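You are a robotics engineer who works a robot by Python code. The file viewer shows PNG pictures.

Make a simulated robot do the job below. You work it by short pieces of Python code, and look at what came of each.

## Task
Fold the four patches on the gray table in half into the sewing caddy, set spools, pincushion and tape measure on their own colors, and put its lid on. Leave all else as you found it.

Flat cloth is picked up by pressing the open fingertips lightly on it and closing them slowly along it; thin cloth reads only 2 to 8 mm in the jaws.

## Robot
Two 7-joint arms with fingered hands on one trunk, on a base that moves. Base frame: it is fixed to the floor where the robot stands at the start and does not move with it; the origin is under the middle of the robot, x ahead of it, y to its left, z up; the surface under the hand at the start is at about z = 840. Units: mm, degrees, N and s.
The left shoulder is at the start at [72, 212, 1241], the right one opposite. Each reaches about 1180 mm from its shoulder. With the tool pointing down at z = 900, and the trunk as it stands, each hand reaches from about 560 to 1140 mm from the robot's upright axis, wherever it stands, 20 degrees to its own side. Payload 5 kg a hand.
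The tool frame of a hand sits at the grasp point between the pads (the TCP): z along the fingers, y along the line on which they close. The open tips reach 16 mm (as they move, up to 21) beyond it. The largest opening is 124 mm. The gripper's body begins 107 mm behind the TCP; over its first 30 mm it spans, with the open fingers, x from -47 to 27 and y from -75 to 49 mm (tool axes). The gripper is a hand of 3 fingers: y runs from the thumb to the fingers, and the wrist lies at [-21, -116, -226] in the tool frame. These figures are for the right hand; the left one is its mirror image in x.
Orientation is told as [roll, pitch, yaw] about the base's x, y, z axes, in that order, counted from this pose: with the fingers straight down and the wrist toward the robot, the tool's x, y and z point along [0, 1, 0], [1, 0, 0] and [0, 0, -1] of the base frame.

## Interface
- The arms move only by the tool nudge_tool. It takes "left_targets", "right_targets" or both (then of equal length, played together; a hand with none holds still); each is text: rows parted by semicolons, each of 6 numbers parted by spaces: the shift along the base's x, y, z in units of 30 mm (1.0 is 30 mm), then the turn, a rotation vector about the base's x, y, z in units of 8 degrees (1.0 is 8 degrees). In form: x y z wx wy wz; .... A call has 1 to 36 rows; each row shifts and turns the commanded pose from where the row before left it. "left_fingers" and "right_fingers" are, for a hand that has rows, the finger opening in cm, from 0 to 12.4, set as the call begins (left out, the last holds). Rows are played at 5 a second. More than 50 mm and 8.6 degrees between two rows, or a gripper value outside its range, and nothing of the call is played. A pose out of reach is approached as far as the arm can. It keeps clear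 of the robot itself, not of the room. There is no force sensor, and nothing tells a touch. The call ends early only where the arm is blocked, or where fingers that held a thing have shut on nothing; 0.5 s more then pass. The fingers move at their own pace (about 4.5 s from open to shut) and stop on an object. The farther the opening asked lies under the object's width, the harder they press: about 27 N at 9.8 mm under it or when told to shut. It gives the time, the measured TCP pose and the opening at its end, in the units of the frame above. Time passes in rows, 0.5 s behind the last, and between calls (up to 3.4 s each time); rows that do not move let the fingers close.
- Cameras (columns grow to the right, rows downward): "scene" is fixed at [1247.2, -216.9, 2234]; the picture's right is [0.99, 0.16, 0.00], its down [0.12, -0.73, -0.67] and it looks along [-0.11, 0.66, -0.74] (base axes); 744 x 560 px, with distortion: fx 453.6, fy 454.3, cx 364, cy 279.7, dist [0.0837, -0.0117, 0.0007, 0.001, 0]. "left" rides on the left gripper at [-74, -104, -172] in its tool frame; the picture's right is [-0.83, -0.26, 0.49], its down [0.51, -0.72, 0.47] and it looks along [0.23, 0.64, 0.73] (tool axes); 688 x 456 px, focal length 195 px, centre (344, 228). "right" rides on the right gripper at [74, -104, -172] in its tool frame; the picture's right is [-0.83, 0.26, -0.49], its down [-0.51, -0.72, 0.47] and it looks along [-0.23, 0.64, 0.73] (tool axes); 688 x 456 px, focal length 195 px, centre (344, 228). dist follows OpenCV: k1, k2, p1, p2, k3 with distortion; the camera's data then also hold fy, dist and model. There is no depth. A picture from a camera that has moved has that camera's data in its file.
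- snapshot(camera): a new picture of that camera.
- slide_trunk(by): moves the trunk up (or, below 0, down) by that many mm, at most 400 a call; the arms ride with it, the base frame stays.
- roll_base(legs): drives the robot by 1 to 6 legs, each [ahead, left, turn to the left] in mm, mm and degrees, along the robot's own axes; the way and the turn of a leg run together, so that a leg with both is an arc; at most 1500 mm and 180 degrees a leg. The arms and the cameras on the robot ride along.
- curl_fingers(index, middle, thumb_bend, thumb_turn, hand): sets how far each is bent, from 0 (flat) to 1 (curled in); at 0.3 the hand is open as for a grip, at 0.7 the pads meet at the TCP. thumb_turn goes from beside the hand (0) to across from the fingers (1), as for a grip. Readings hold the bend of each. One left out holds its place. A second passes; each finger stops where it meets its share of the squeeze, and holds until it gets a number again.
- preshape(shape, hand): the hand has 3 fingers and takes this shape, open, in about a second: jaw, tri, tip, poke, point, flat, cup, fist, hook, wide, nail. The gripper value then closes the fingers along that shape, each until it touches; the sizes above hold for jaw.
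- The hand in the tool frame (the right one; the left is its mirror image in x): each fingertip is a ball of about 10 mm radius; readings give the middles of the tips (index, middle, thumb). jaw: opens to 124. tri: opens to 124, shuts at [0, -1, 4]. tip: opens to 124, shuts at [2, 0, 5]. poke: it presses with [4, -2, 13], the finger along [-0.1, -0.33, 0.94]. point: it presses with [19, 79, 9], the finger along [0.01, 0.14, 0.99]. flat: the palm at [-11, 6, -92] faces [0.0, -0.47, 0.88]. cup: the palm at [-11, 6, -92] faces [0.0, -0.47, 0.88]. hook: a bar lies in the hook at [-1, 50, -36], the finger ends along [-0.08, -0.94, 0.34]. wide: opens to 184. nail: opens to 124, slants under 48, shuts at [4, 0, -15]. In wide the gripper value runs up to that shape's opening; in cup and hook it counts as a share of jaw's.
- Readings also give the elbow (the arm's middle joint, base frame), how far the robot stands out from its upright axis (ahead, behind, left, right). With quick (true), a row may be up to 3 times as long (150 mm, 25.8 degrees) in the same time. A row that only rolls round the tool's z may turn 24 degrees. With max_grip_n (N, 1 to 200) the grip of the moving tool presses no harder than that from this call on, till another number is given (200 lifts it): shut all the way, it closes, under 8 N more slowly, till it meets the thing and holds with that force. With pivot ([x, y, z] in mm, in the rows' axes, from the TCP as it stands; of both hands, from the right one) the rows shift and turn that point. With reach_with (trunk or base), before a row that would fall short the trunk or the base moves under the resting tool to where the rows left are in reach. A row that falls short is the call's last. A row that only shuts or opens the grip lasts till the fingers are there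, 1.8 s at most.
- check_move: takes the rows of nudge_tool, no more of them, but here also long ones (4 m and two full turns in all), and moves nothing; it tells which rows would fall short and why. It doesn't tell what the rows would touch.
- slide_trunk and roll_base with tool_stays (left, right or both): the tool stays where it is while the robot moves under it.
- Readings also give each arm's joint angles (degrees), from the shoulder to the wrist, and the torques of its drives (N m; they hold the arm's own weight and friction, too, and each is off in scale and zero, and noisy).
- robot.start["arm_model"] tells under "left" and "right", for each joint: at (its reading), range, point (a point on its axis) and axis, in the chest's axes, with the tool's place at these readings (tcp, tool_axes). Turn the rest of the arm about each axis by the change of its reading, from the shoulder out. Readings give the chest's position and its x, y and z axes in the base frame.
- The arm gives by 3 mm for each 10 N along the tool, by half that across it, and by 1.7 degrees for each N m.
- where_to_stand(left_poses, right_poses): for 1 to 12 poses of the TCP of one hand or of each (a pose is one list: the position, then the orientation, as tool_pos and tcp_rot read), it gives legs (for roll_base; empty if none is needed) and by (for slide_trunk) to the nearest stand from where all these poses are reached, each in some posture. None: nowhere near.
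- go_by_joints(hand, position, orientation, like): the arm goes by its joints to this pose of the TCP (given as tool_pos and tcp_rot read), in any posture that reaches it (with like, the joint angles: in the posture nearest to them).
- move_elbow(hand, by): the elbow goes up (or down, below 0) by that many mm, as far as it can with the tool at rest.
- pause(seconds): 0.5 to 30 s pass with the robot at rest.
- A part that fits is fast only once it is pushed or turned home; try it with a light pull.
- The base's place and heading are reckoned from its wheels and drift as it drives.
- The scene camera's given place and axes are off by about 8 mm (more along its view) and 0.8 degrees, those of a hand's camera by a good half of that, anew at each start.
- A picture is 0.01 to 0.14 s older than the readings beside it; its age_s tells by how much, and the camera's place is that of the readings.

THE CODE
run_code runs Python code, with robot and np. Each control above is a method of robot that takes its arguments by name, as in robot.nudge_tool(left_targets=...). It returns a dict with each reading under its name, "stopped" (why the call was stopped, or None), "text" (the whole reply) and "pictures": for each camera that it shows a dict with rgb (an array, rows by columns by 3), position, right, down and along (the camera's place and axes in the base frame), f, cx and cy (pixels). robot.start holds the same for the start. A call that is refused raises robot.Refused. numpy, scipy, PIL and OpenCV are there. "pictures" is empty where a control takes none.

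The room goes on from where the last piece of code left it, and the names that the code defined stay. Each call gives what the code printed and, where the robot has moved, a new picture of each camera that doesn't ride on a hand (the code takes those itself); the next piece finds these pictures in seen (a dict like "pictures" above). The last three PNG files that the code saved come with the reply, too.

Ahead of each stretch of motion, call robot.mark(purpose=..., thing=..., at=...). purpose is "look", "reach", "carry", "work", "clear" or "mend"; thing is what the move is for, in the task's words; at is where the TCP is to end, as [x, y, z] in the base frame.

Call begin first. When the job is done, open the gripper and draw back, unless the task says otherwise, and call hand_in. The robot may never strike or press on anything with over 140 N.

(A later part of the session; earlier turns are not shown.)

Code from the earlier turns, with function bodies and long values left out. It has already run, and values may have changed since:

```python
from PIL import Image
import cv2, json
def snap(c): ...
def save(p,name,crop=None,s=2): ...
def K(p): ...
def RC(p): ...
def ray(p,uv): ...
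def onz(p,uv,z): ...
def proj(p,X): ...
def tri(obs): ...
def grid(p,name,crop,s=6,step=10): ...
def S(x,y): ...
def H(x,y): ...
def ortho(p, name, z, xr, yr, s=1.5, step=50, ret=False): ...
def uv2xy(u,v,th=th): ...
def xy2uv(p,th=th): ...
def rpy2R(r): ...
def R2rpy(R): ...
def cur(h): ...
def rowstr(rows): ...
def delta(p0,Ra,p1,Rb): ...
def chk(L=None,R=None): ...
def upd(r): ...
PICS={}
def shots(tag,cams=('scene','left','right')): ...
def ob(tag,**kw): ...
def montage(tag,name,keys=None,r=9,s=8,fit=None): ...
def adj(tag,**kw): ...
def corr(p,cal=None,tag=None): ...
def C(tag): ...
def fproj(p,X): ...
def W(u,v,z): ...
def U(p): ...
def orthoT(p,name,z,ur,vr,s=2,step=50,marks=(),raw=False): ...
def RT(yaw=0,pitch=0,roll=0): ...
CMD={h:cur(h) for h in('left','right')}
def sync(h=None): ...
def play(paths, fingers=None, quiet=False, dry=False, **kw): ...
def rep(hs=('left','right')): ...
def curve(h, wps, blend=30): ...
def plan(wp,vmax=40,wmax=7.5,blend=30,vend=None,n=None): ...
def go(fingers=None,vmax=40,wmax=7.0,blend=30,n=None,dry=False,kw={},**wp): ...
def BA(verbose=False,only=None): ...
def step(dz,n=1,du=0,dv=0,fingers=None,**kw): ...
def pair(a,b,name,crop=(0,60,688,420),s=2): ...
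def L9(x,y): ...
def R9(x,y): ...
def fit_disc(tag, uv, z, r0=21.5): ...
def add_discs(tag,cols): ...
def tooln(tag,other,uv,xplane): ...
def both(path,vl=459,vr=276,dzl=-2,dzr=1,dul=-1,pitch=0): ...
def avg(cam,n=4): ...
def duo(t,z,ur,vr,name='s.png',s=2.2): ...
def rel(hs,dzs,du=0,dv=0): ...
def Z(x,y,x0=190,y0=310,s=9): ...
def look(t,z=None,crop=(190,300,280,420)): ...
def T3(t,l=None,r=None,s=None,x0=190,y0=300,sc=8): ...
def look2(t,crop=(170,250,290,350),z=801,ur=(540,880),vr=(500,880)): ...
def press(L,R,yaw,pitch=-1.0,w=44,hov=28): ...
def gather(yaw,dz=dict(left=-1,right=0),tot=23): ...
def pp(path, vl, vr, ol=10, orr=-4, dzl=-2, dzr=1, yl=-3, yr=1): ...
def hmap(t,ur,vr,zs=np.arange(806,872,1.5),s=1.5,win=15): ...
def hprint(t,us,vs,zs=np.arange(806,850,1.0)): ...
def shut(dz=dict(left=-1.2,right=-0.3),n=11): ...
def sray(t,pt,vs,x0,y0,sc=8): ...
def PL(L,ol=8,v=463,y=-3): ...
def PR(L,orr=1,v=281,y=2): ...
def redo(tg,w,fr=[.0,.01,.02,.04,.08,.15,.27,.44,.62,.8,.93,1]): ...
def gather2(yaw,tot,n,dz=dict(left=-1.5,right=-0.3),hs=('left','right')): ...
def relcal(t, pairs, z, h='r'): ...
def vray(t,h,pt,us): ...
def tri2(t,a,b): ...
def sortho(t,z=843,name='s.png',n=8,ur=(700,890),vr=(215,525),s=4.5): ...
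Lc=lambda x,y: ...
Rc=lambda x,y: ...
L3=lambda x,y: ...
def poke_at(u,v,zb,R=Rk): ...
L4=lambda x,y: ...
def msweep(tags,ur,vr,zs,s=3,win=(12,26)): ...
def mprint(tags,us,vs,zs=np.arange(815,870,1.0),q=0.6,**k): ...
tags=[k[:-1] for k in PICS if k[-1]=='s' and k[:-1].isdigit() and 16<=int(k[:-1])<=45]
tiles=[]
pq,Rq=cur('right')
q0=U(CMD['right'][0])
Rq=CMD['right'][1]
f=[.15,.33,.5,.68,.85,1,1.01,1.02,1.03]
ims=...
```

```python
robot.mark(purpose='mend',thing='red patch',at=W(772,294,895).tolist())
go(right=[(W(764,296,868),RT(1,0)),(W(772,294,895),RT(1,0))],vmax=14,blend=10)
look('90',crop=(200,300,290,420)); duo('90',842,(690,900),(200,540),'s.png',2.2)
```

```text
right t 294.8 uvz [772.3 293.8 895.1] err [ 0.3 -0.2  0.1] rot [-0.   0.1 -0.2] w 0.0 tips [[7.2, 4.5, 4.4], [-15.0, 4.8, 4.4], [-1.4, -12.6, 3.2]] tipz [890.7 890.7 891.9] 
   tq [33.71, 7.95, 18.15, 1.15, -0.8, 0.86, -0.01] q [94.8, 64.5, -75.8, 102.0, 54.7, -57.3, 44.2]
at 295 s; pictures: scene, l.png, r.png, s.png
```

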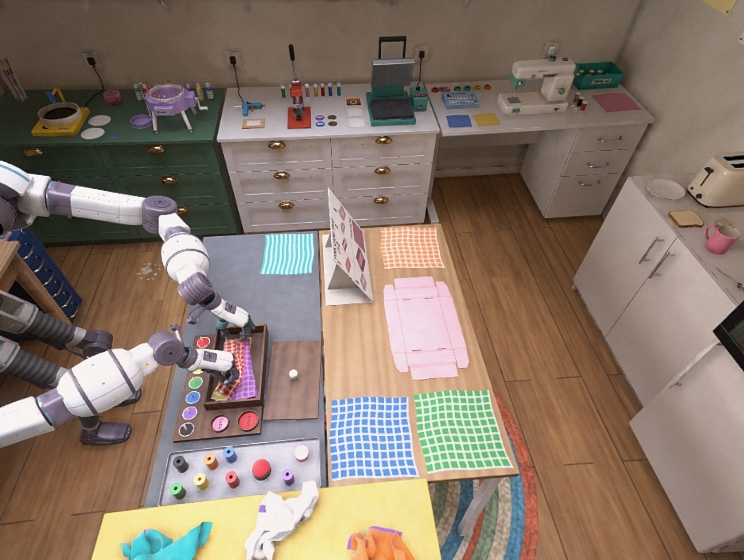

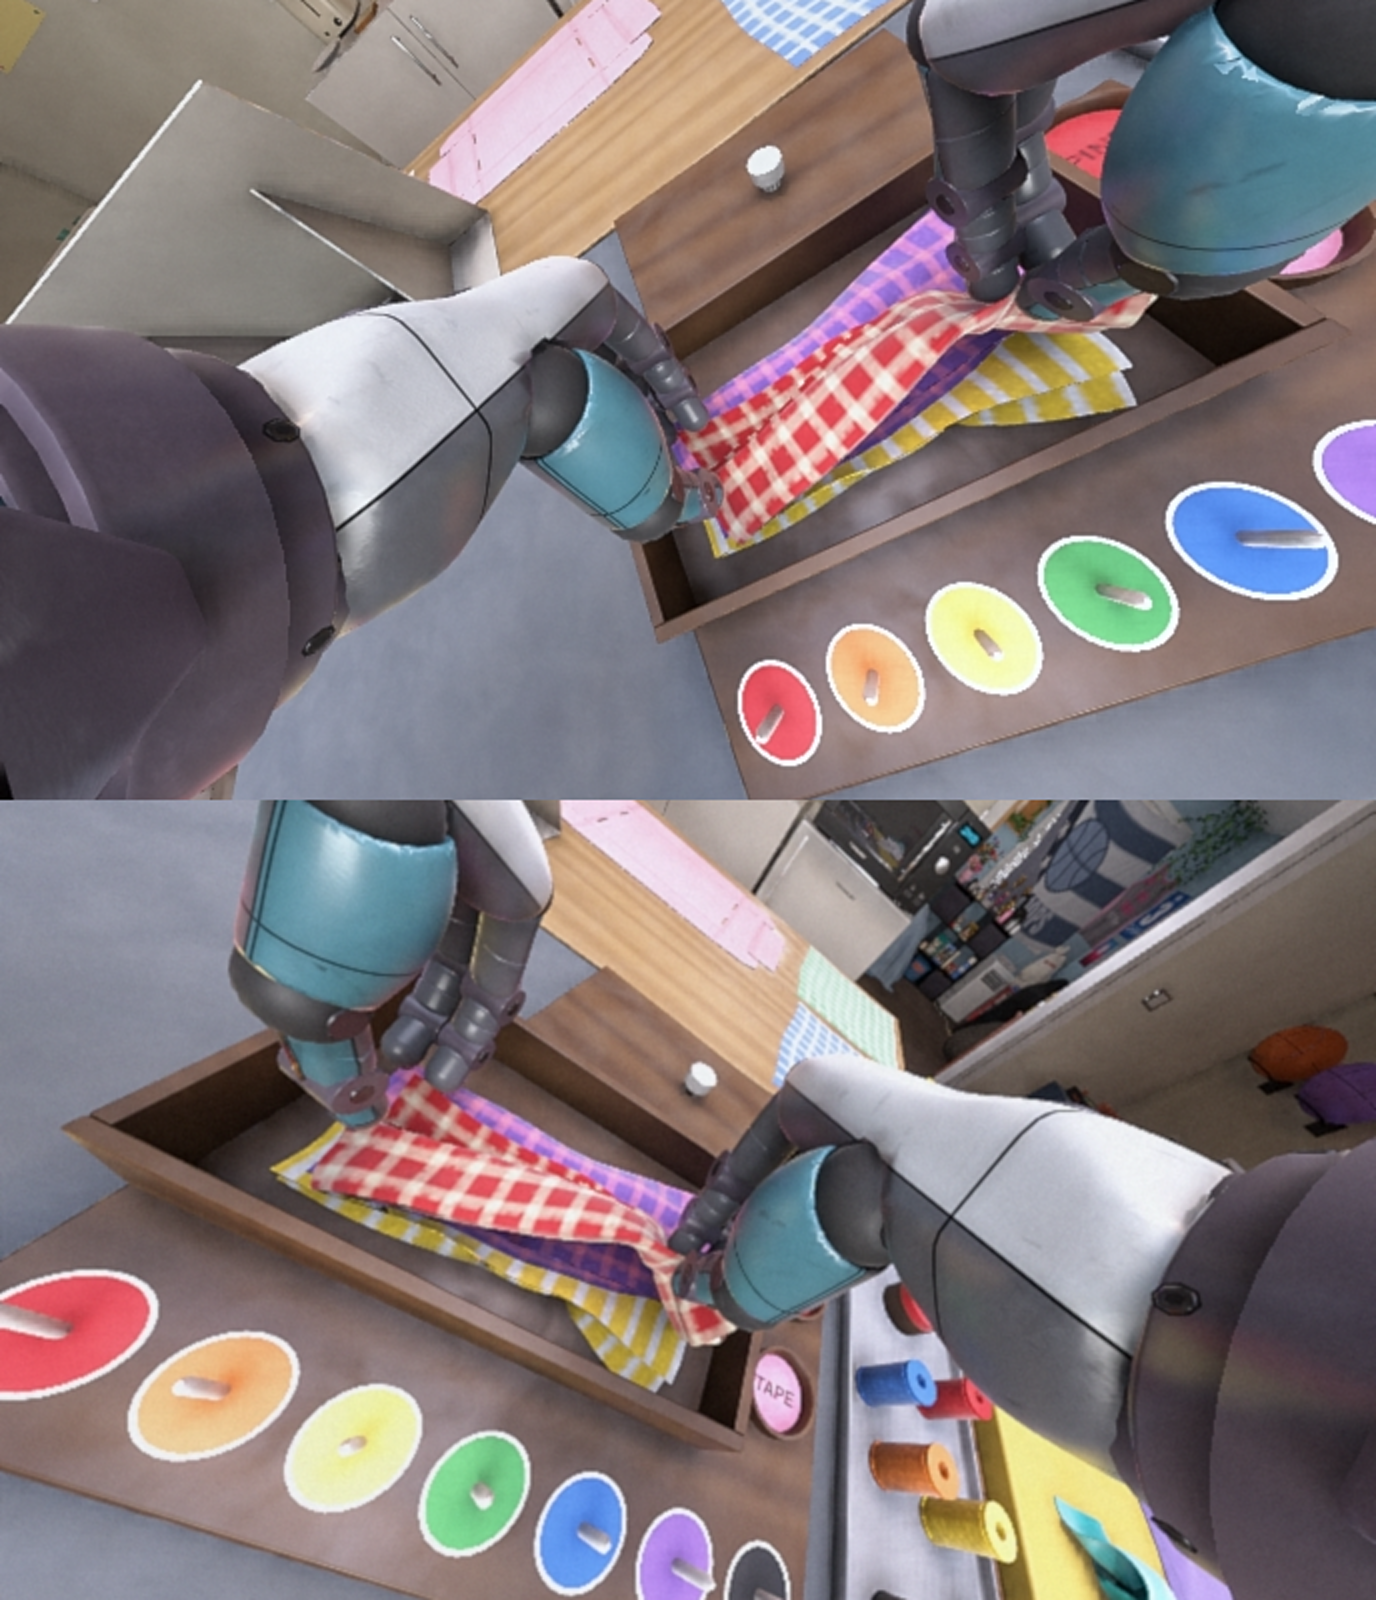

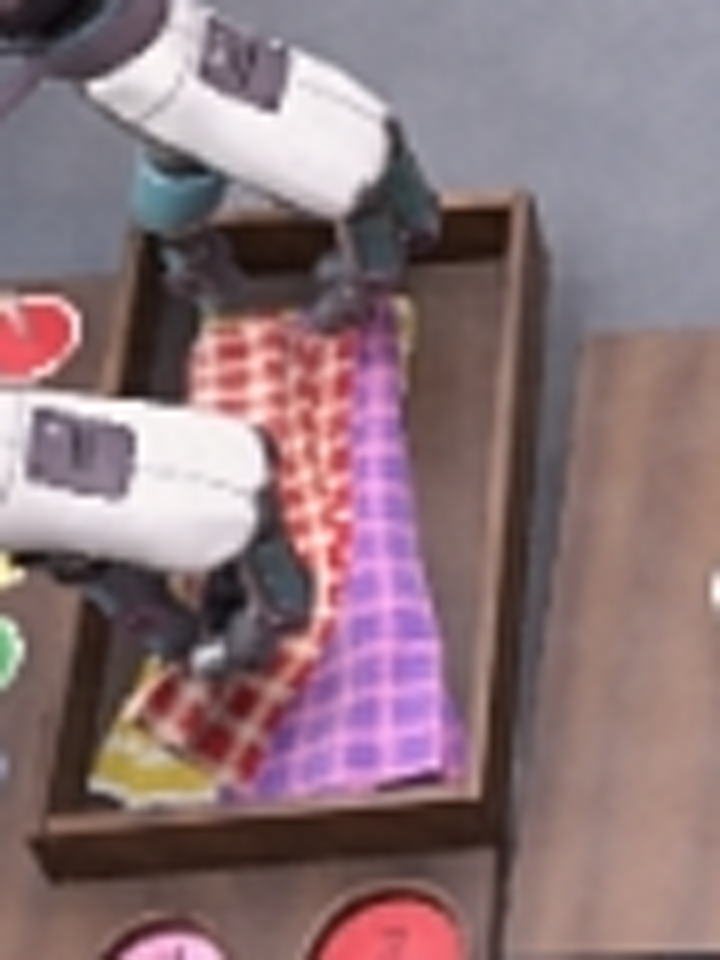

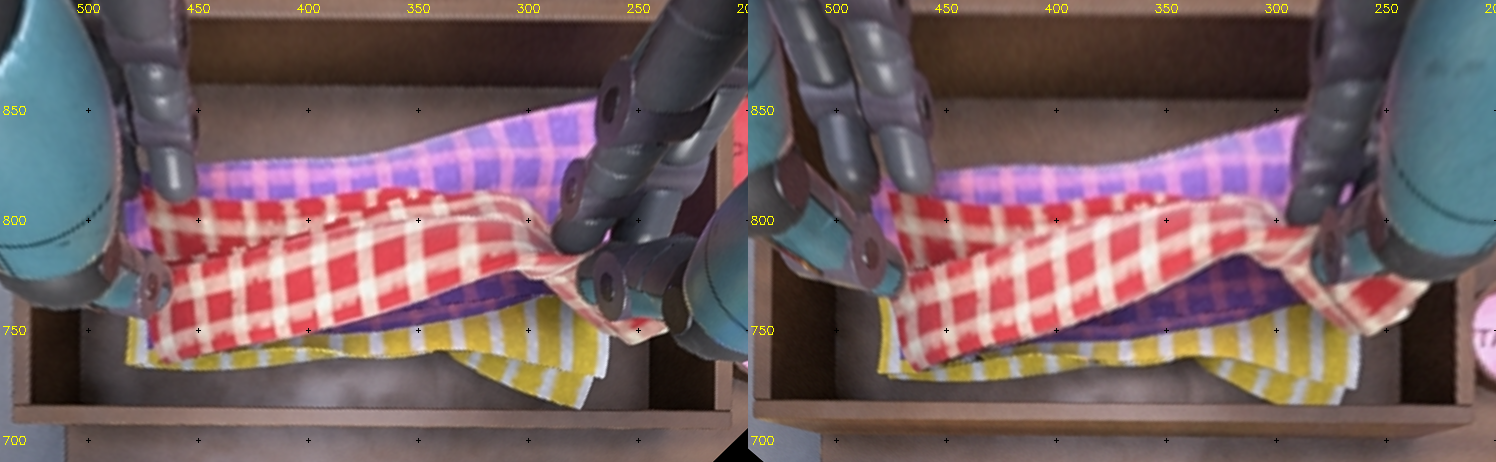

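```python
print(U(C('90l')['position']),U(C('90r')['position']))
ims=[orthoT(C(t),None,840,(720,830),(370,500),5.5,step=20) for t in ('90l','90r')]
Image.fromarray(np.hstack(ims)).save('s.png')
mprint(['90l','90r'],[735,742,748,754,760,766,772,778,784,790,796,802,808,816,822],[455,445,435,425,410,390,370,340],np.arange(815,890,1.0),win=(12,20))
save(avg('right',3),'r.png',(125,160,265,270),10)
```

```text
[ 708.3  391.7 1070.4] [ 669.8  364.3 1060. ]
       455  445  435  425  410  390  370  340
 735:  815  815  815  815  815  815  821  815
 742:  843  818  818  822  819  824  823  827
 748:  841  842  846  851  855  825  823  827
 754:  844  846  849  851  855  862  817  823
 760:  845  846  845  850  856  865  873  822
 766:  841  843  846  852  858  867  875  884
 772:  844  845  847  849  856  866  875  885
 778:  838  839  845  847  855  863  871  880
 784:  840  841  841  842  850  858  863  823
 790:  843  843  840    .    .    .    .    .
 796:  833  833  833  849    .    .    .    .
 802:  882  838  837  837  838  889  843    .
 808:  881  880  839  839  830  838  885  863
 816:  889  836  834  836  884  885  836  850
 822:  889  835  830  832  878  833  878  839
at 295 s; pictures: s.png, r.png
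```

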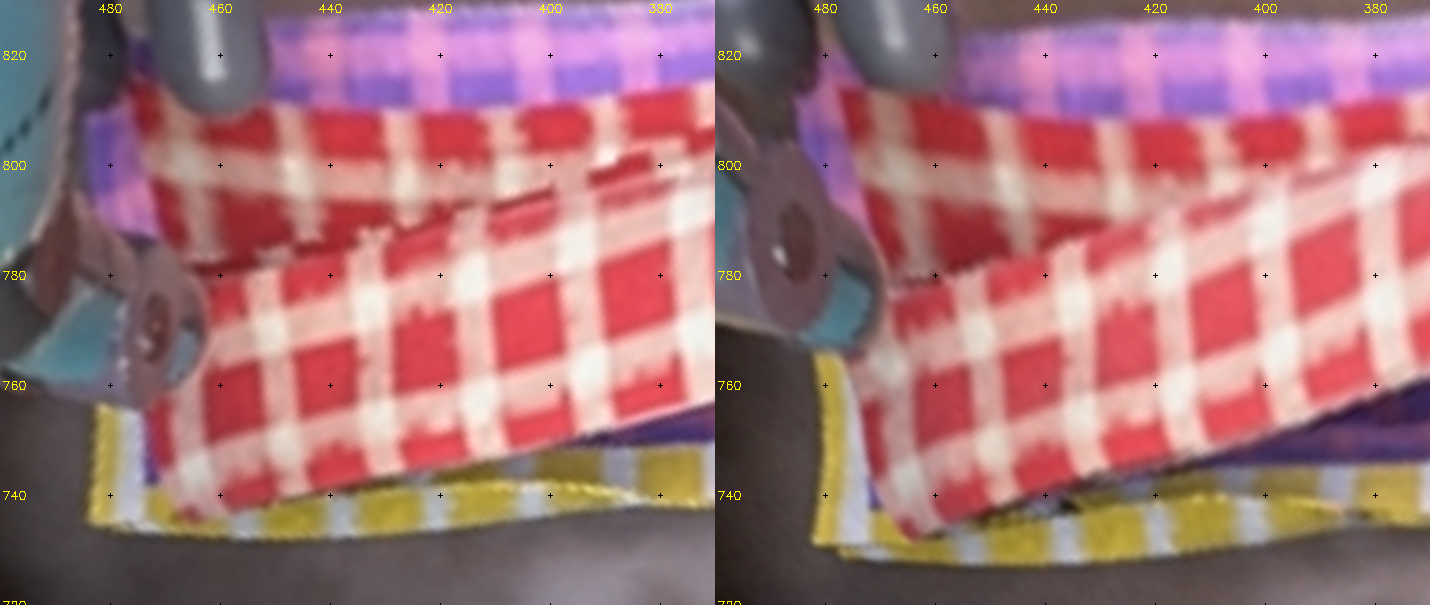

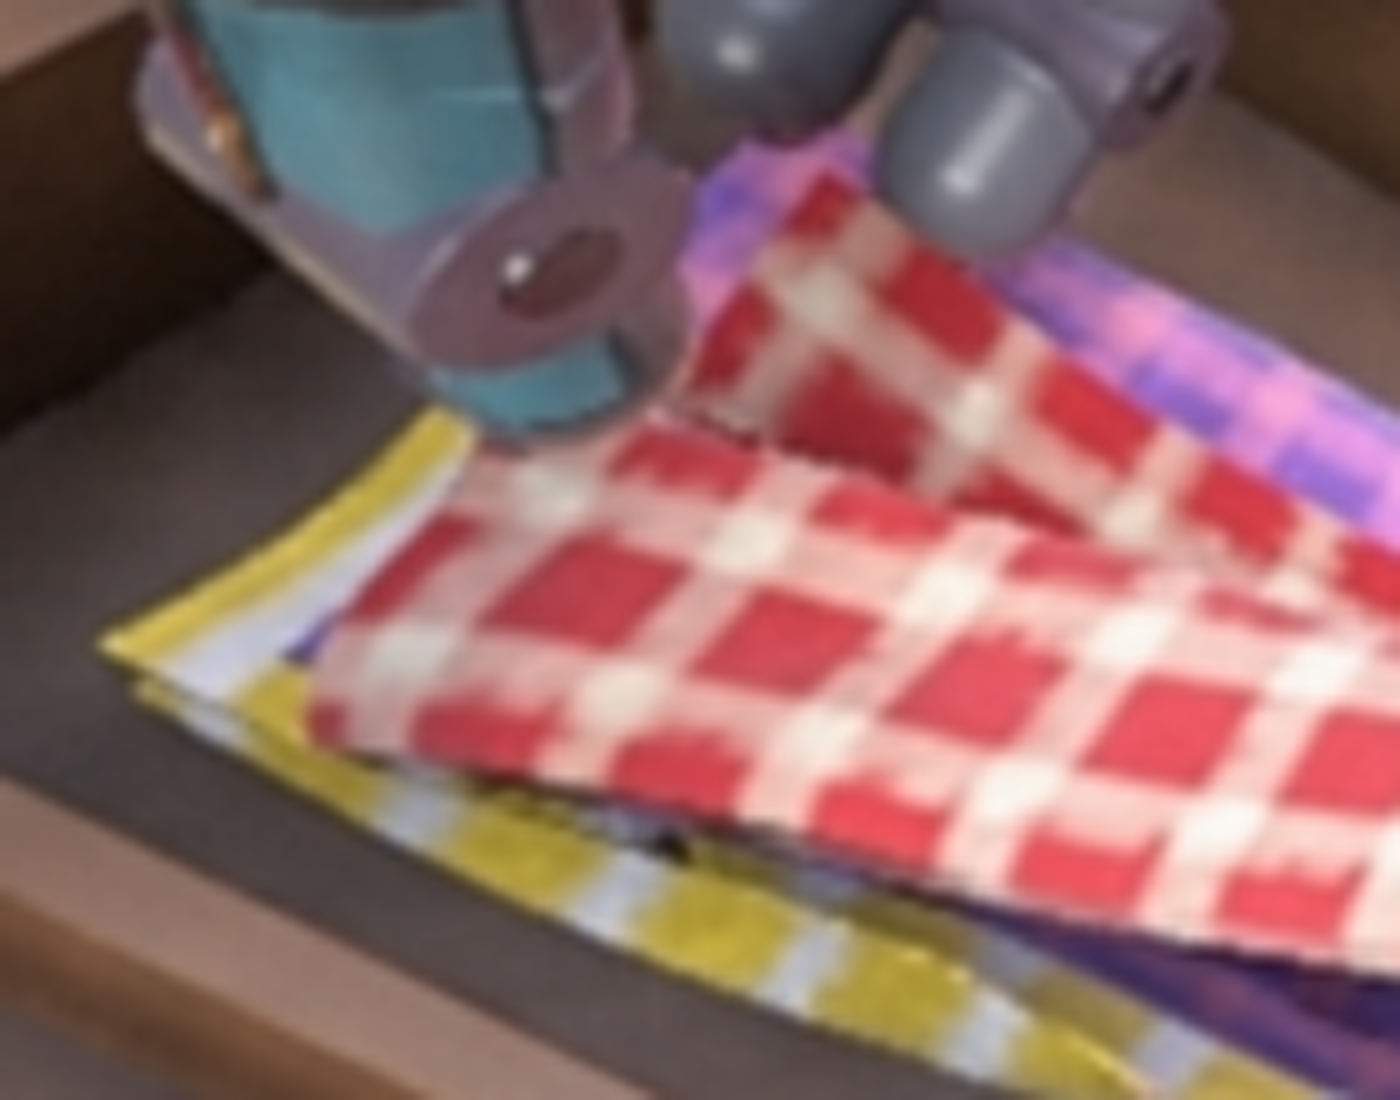

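```python
robot.mark(purpose='mend',thing='red patch',at=W(772,447,868).tolist())
go(right=[(W(774,293,895),RT(4,-9)),(W(776,292,894),RT(5,-14))],left=[(W(778,460,874),RT(0,9)),(W(773,447,869),RT(3,6))],vmax=9,wmax=3.5,blend=8)
look('91',crop=(200,300,290,420))
print(U(C('91l')['position']),U(C('91r')['position']))
ims=[orthoT(C(t),None,843,(720,830),(370,500),5.5,step=20) for t in ('91l','91r')]
Image.fromarray(np.hstack(ims)).save('s.png')
mprint(['91l','91r'],[742,748,754,760,766,772,778,784,790,796,802,808,816,822],[445,435,425,410,390,370,340],np.arange(815,890,1.0),win=(12,20))
```

```text
right t 296.5 uvz [776.7 292.5 894.5] err [0.7 0.5 0.5] rot [ 0.2  0.2 -0. ] w 0.0 tips [[6.9, 4.6, 5.4], [-15.0, 4.8, 4.4], [-1.4, -12.6, 3.2]] tipz [890.4 891.3 888.4] 
   tq [29.97, 12.44, 18.27, 1.86, -0.69, 1.07, 0.05] q [88.3, 69.0, -74.0, 106.9, 39.6, -42.9, 51.6]
left t 296.5 uvz [774.7 446.  869.1] err [ 1.7 -1.   0.1] rot [-0.2  0.1 -0.2] w 25.2 tips [[-8.3, 22.1, 4.6], [14.9, 22.2, 4.8], [-0.2, -23.2, 3.0]] tipz [862.2 861.9 868.6] 
   tq [47.29, -5.51, 11.4, 7.46, -0.89, -0.04, 0.23] q [99.2, 3.9, -82.1, 78.0, 41.4, -84.5, 76.0]
[ 693.1  371.1 1058. ] [ 632.5  351.8 1030.3]
       445  435  425  410  390  370  340
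 742:  848  850  887  860  847  833  836
 748:  849  850  854  856  864  831  835
 754:    .  850  853  858  865  874  831
 760:    .  851  853  857  866  875  831
 766:    .  852  852  858  867  877  887
 772:  848  852  854  860  867  875  887
 778:    .  849  852  858  865  872  884
 784:  888  889  889    .    .  870  883
 790:  844  881  883    .    .  831  884
 796:  839  840  844  847  887  826  844
 802:  870  837  839  884  884  821  839
 808:  872  887  843  843  871  880    .
 816:  889  839  841  842  863  861  869
 822:    .  874  842  864  837  856  864
at 296 s; pictures: scene, l.png, r.png, s.png
```

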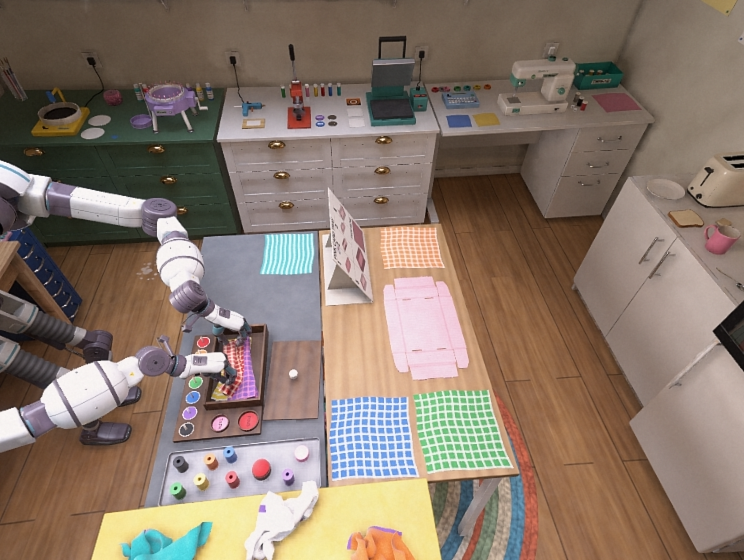

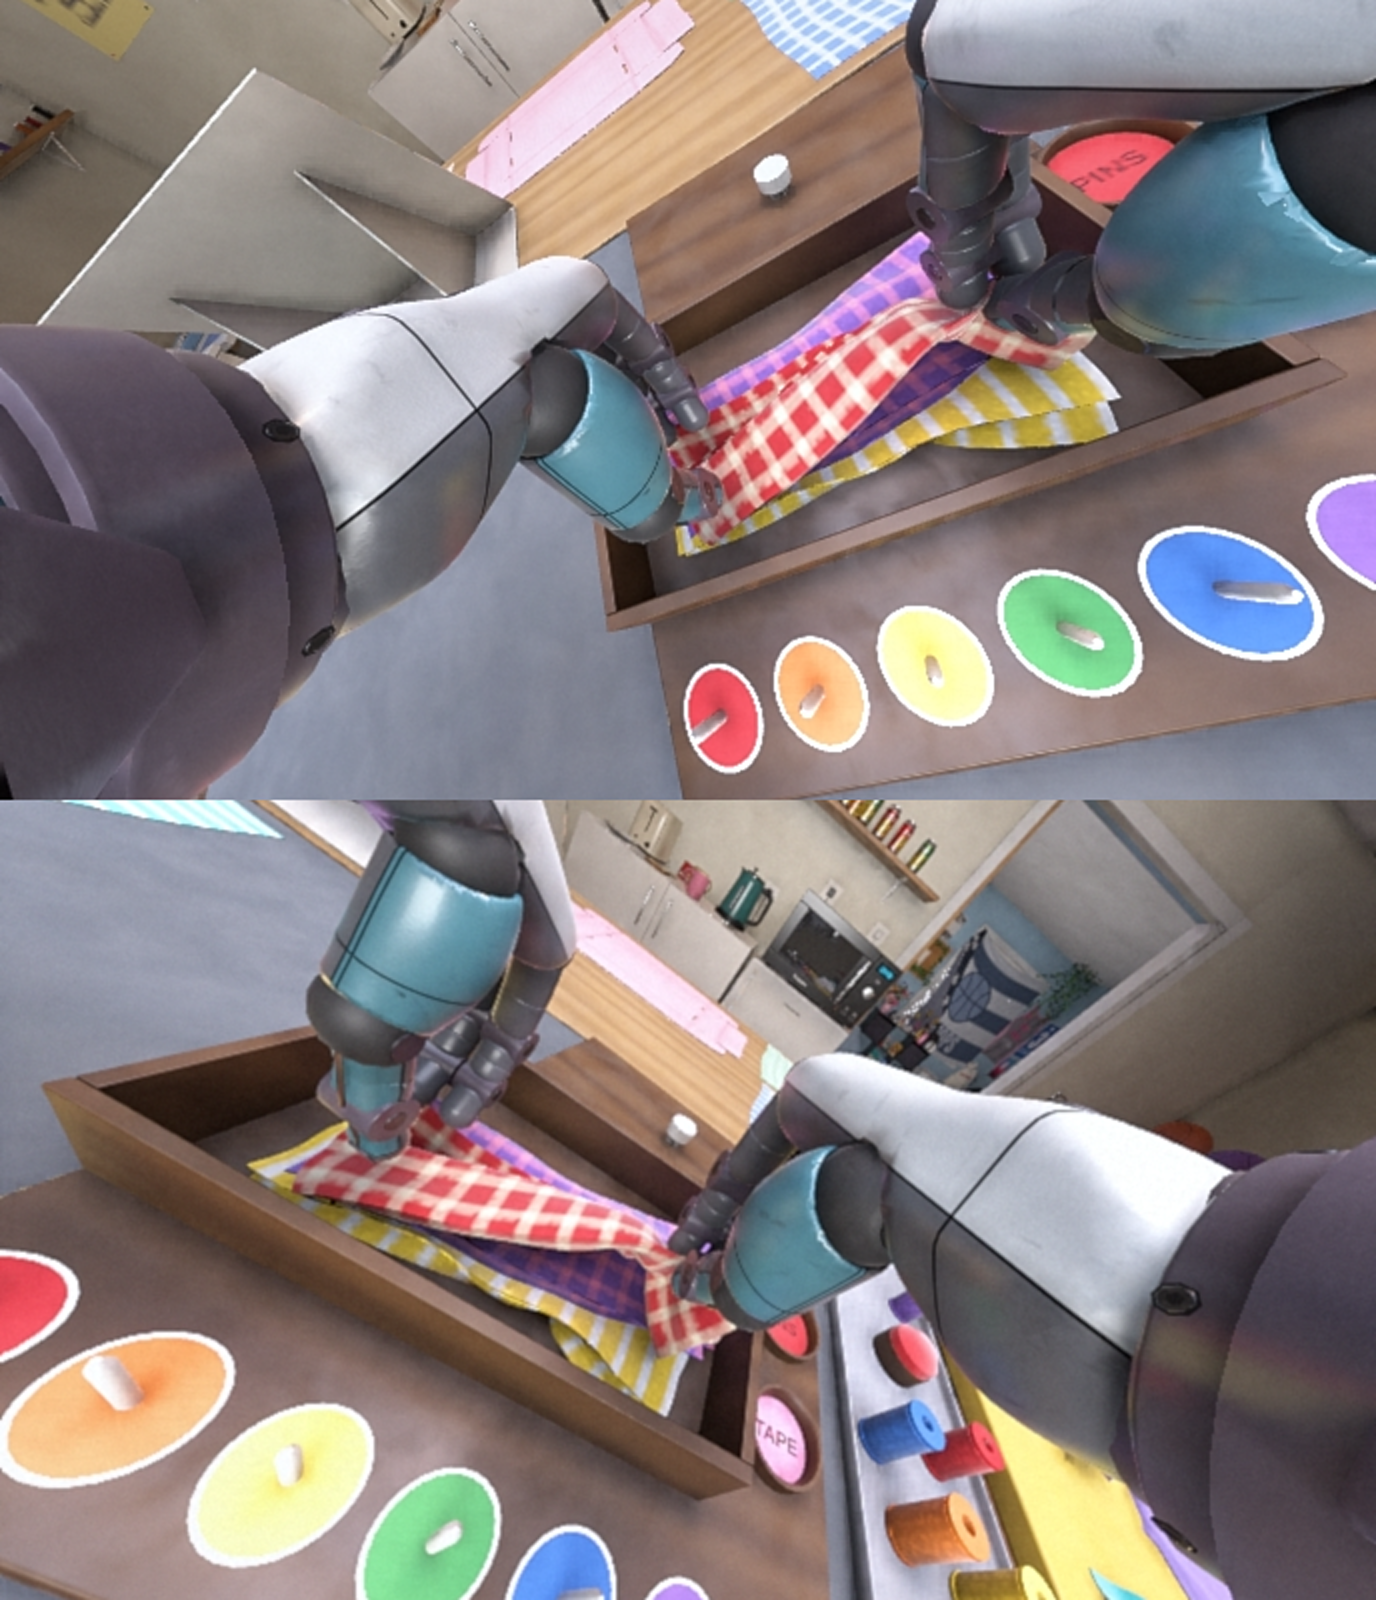

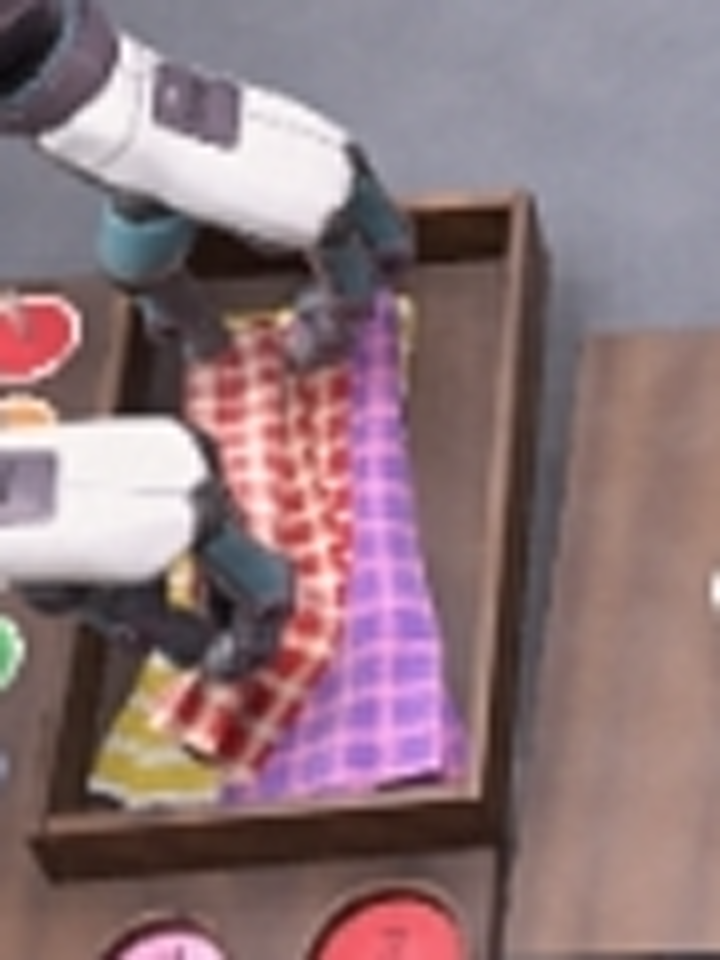

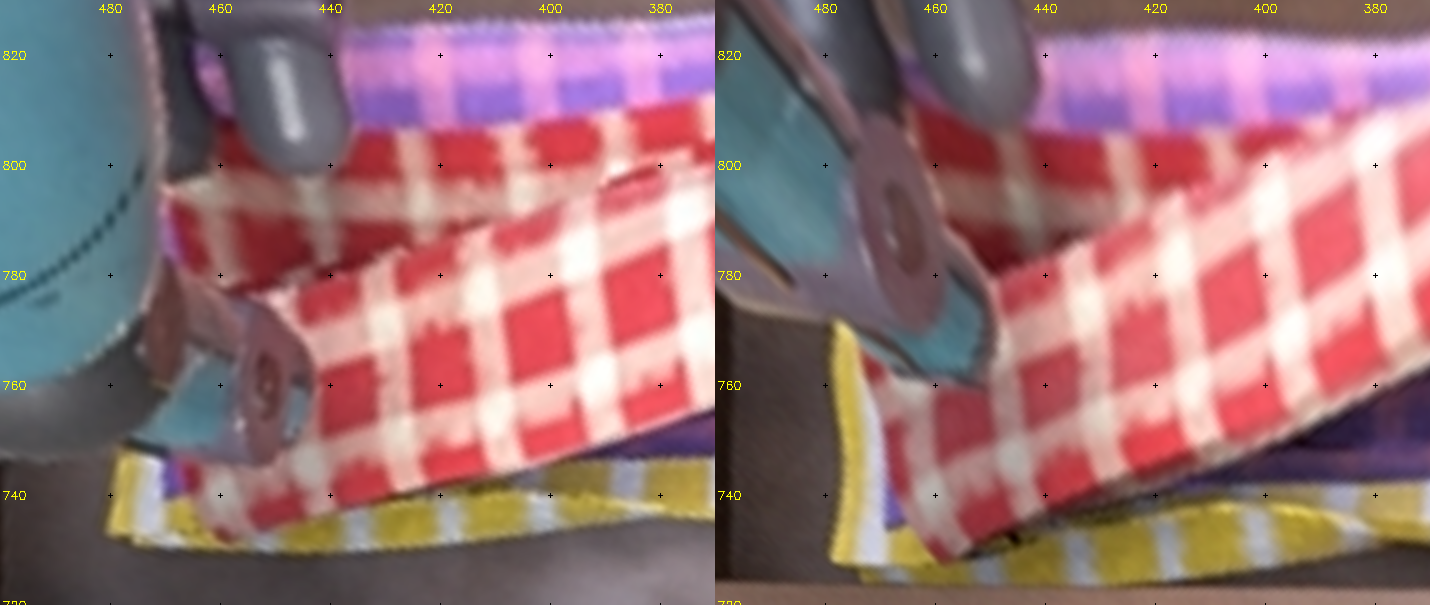

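```python
robot.mark(purpose='mend',thing='red patch',at=W(773,442,849).tolist())
go(left=[(W(767,442,857),RT(5,3)),(W(766,441,849.3),RT(6,2))],vmax=7,wmax=3,blend=5)
look('92',crop=(200,300,290,420))
q0=U(CMD['left'][0]);Rq=CMD['left'][1]
f=[.17,.36,.55,.74,.9,1,1.01,1.02,1.03]
play({'left':[(W(q0[0]+6*a,q0[1]+0.6*a,q0[2]),Rq) for a in f]},{'left':0})
look('93',crop=(200,300,290,420))
ims=[np.array(Image.fromarray(PICS[t]['rgb']).crop((120,150,270,260)).resize((750,550),Image.BICUBIC)) for t in ('92r','93r')]
Image.fromarray(np.hstack(ims)).save('s.png')
```

```text
left t 297.7 uvz [767.  439.4 849.4] err [ 1.  -1.6  0.1] rot [0.1 0.  0.1] w 25.2 tips [[-8.3, 22.1, 4.6], [14.9, 22.2, 4.8], [-0.2, -23.2, 3.0]] tipz [844.  843.9 847.2] 
   tq [46.36, -5.52, 12.06, 7.45, -1.06, -0.18, 0.12] q [97.7, 3.1, -84.3, 79.7, 35.5, -85.8, 82.3]
left t 299.8 uvz [773.8 439.7 849.9] err [ 1.6 -1.9  0.6] rot [0.1 0.  0.1] w 0.0 tips [[-7.2, 2.5, 4.9], [15.3, 1.6, 5.1], [1.5, -6.0, 3.0]] tipz [844.9 844.8 847.1] 
   tq [46.65, -4.81, 11.94, 7.17, -1.03, -0.15, 0.24] q [97.8, 2.9, -84.1, 78.5, 35.5, -85.2, 81.6]
at 300 s; pictures: scene, l.png, r.png, s.png
```

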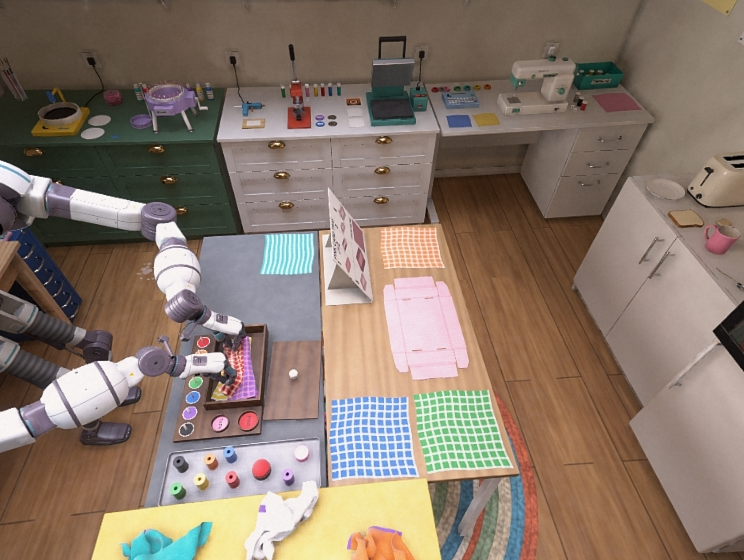

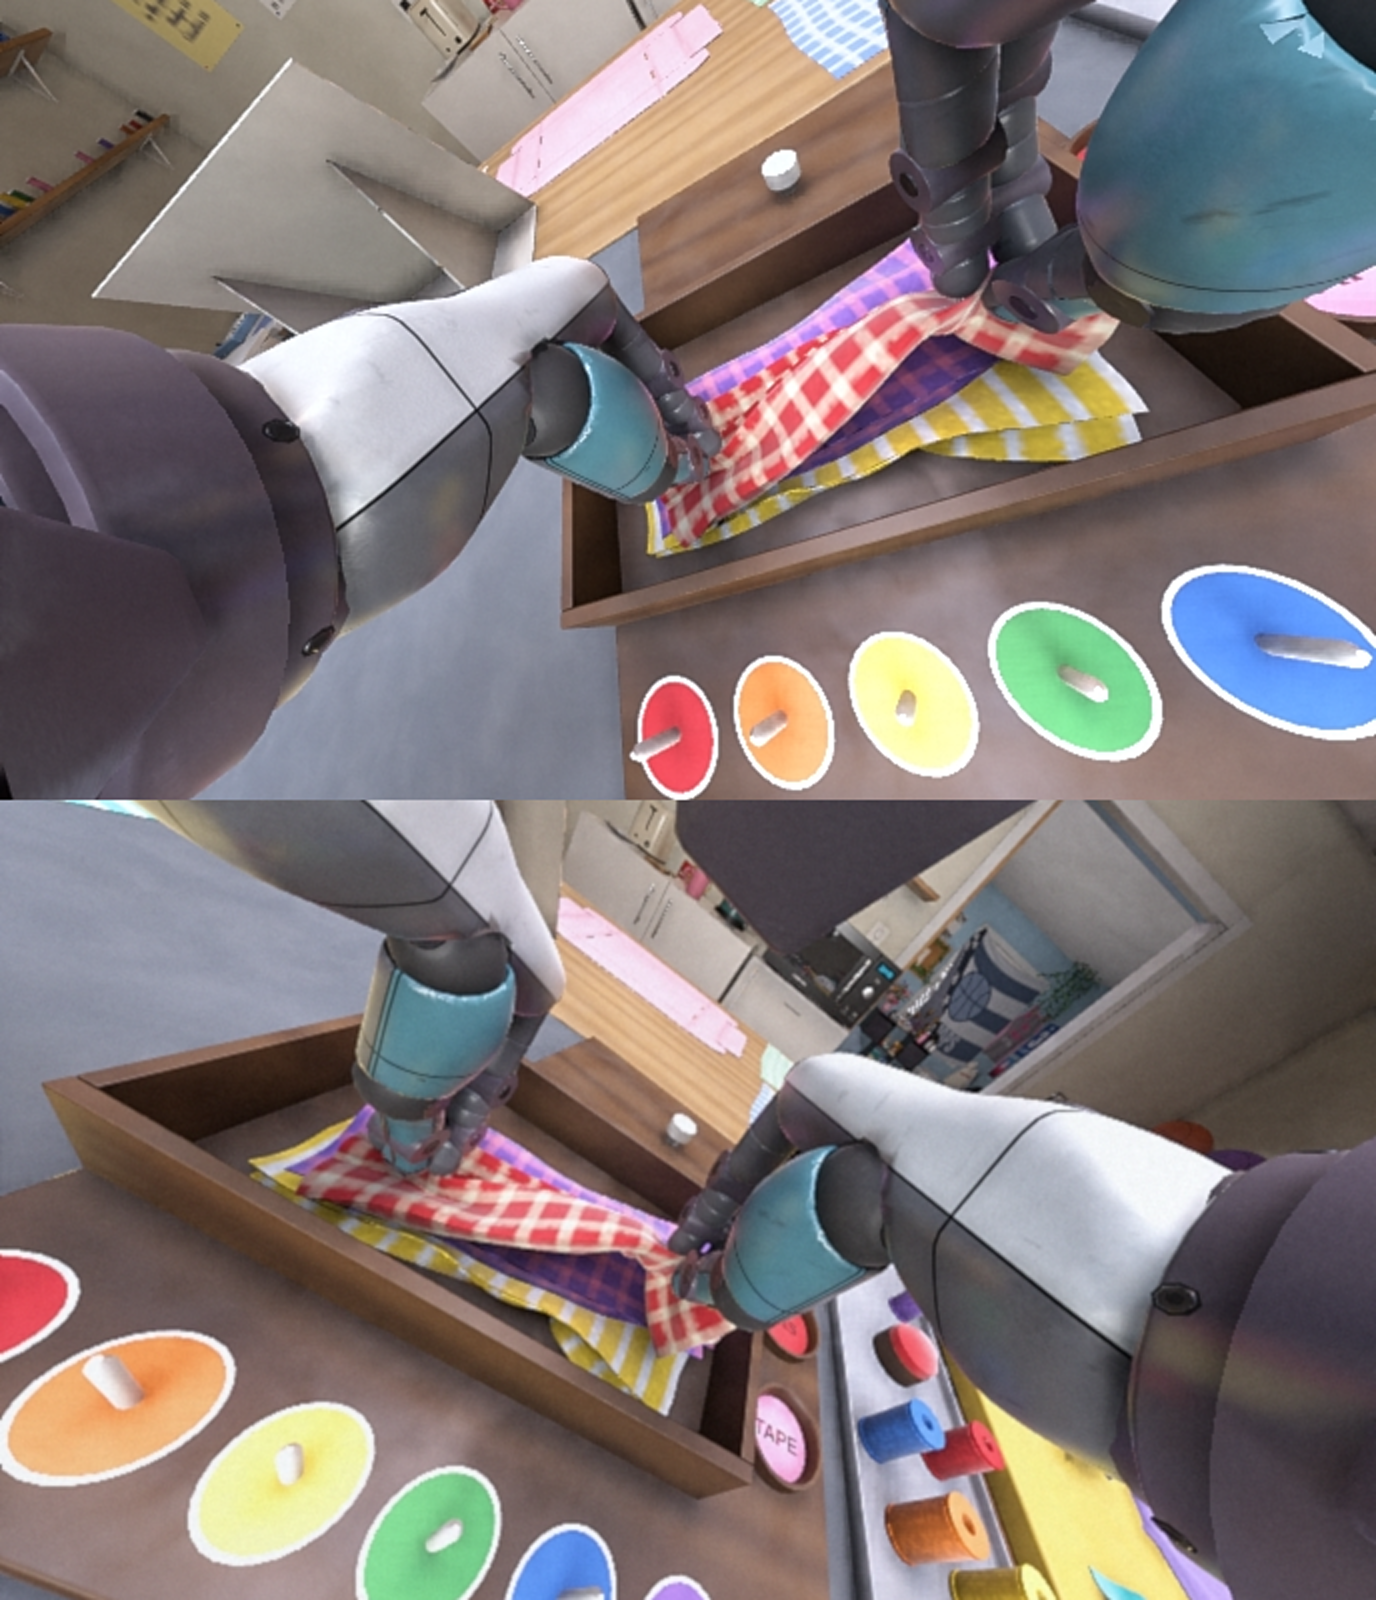

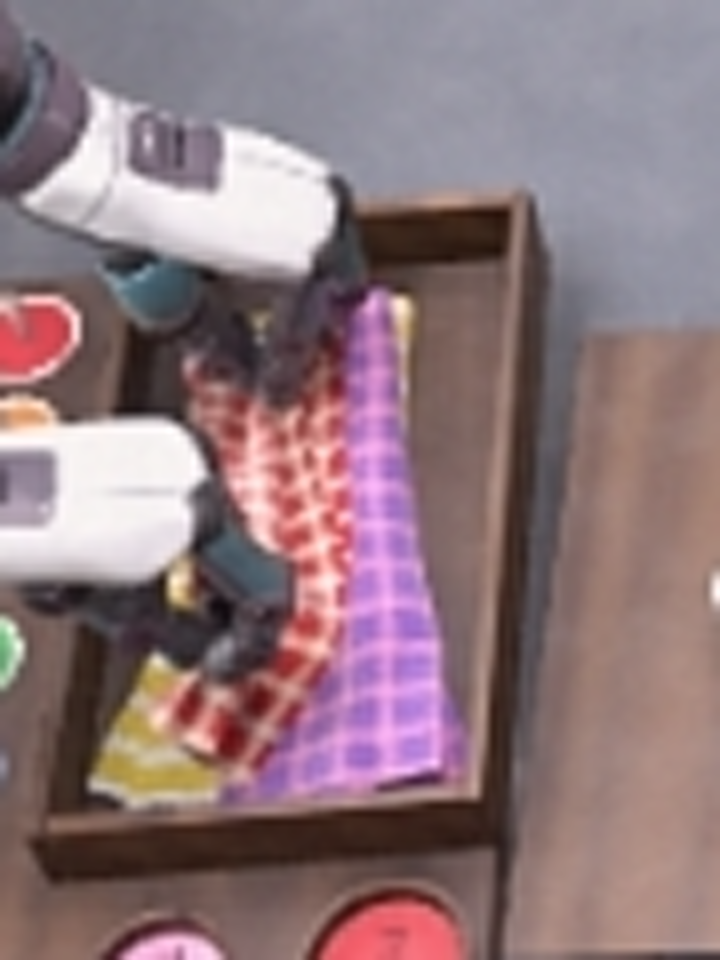

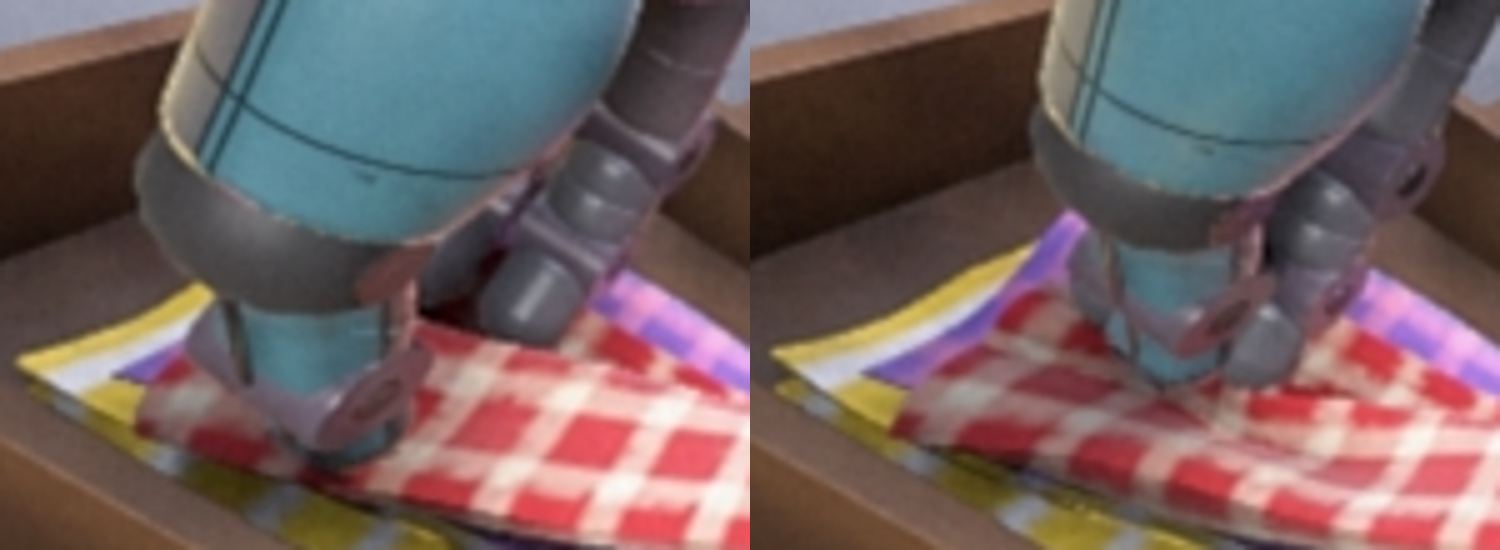

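```python
robot.mark(purpose='mend',thing='red patch',at=W(730,800,1100).tolist())
wp=dict(left=[(W(776,446,885),RT(3,2)),(W(780,520,950),RT(0,2)),(W(770,680,985),RT(0,0)),(W(730,960,1000),RT(0,0)),(W(720,1030,980),RT(0,0))],
        right=[(W(777,292,897),RT(5,-14)),(W(780,305,975),RT(3,-7)),(W(775,390,1115),RT(0,0)),(W(735,720,1115),RT(0,0)),(W(722,815,1075),RT(0,0))])
go(**wp,fingers=dict(left=45),vmax=30,wmax=5,blend=40)
shots('94');pair('94l','94r','l.png',crop=(0,40,688,440));save(PICS['94s'],'r.png',(170,190,330,420),5)
```

```text
left t 305.8 uvz [ 721.6 1028.5  980.5] err [ 1.6 -1.5  0.5] rot [-0.1  0.1 -0.1] w 44.1 tips [[-8.1, 31.6, 4.9], [15.6, 31.8, 4.6], [0.2, -32.9, 3.7]] tipz [975.6 975.8 976.9] 
   tq [30.62, 8.03, 13.53, 3.35, -0.6, 0.41, 0.18] q [98.1, 69.4, -71.5, 111.6, 58.8, -65.5, 45.6]
right t 305.8 uvz [ 722.6  815.5 1074.5] err [ 0.6  0.5 -0.5] rot [ 0.1 -0.1  0. ] w 0.0 tips [[6.9, 4.6, 5.4], [-15.0, 4.8, 4.4], [-1.4, -12.6, 3.2]] tipz [1069.1 1070.1 1071.3] 
   tq [43.81, -1.54, 17.23, 0.0, -1.39, 0.43, 0.07] q [113.2, 14.8, -78.4, 99.8, 51.0, -95.6, 79.1]
at 306 s; pictures: scene, l.png, r.png
```

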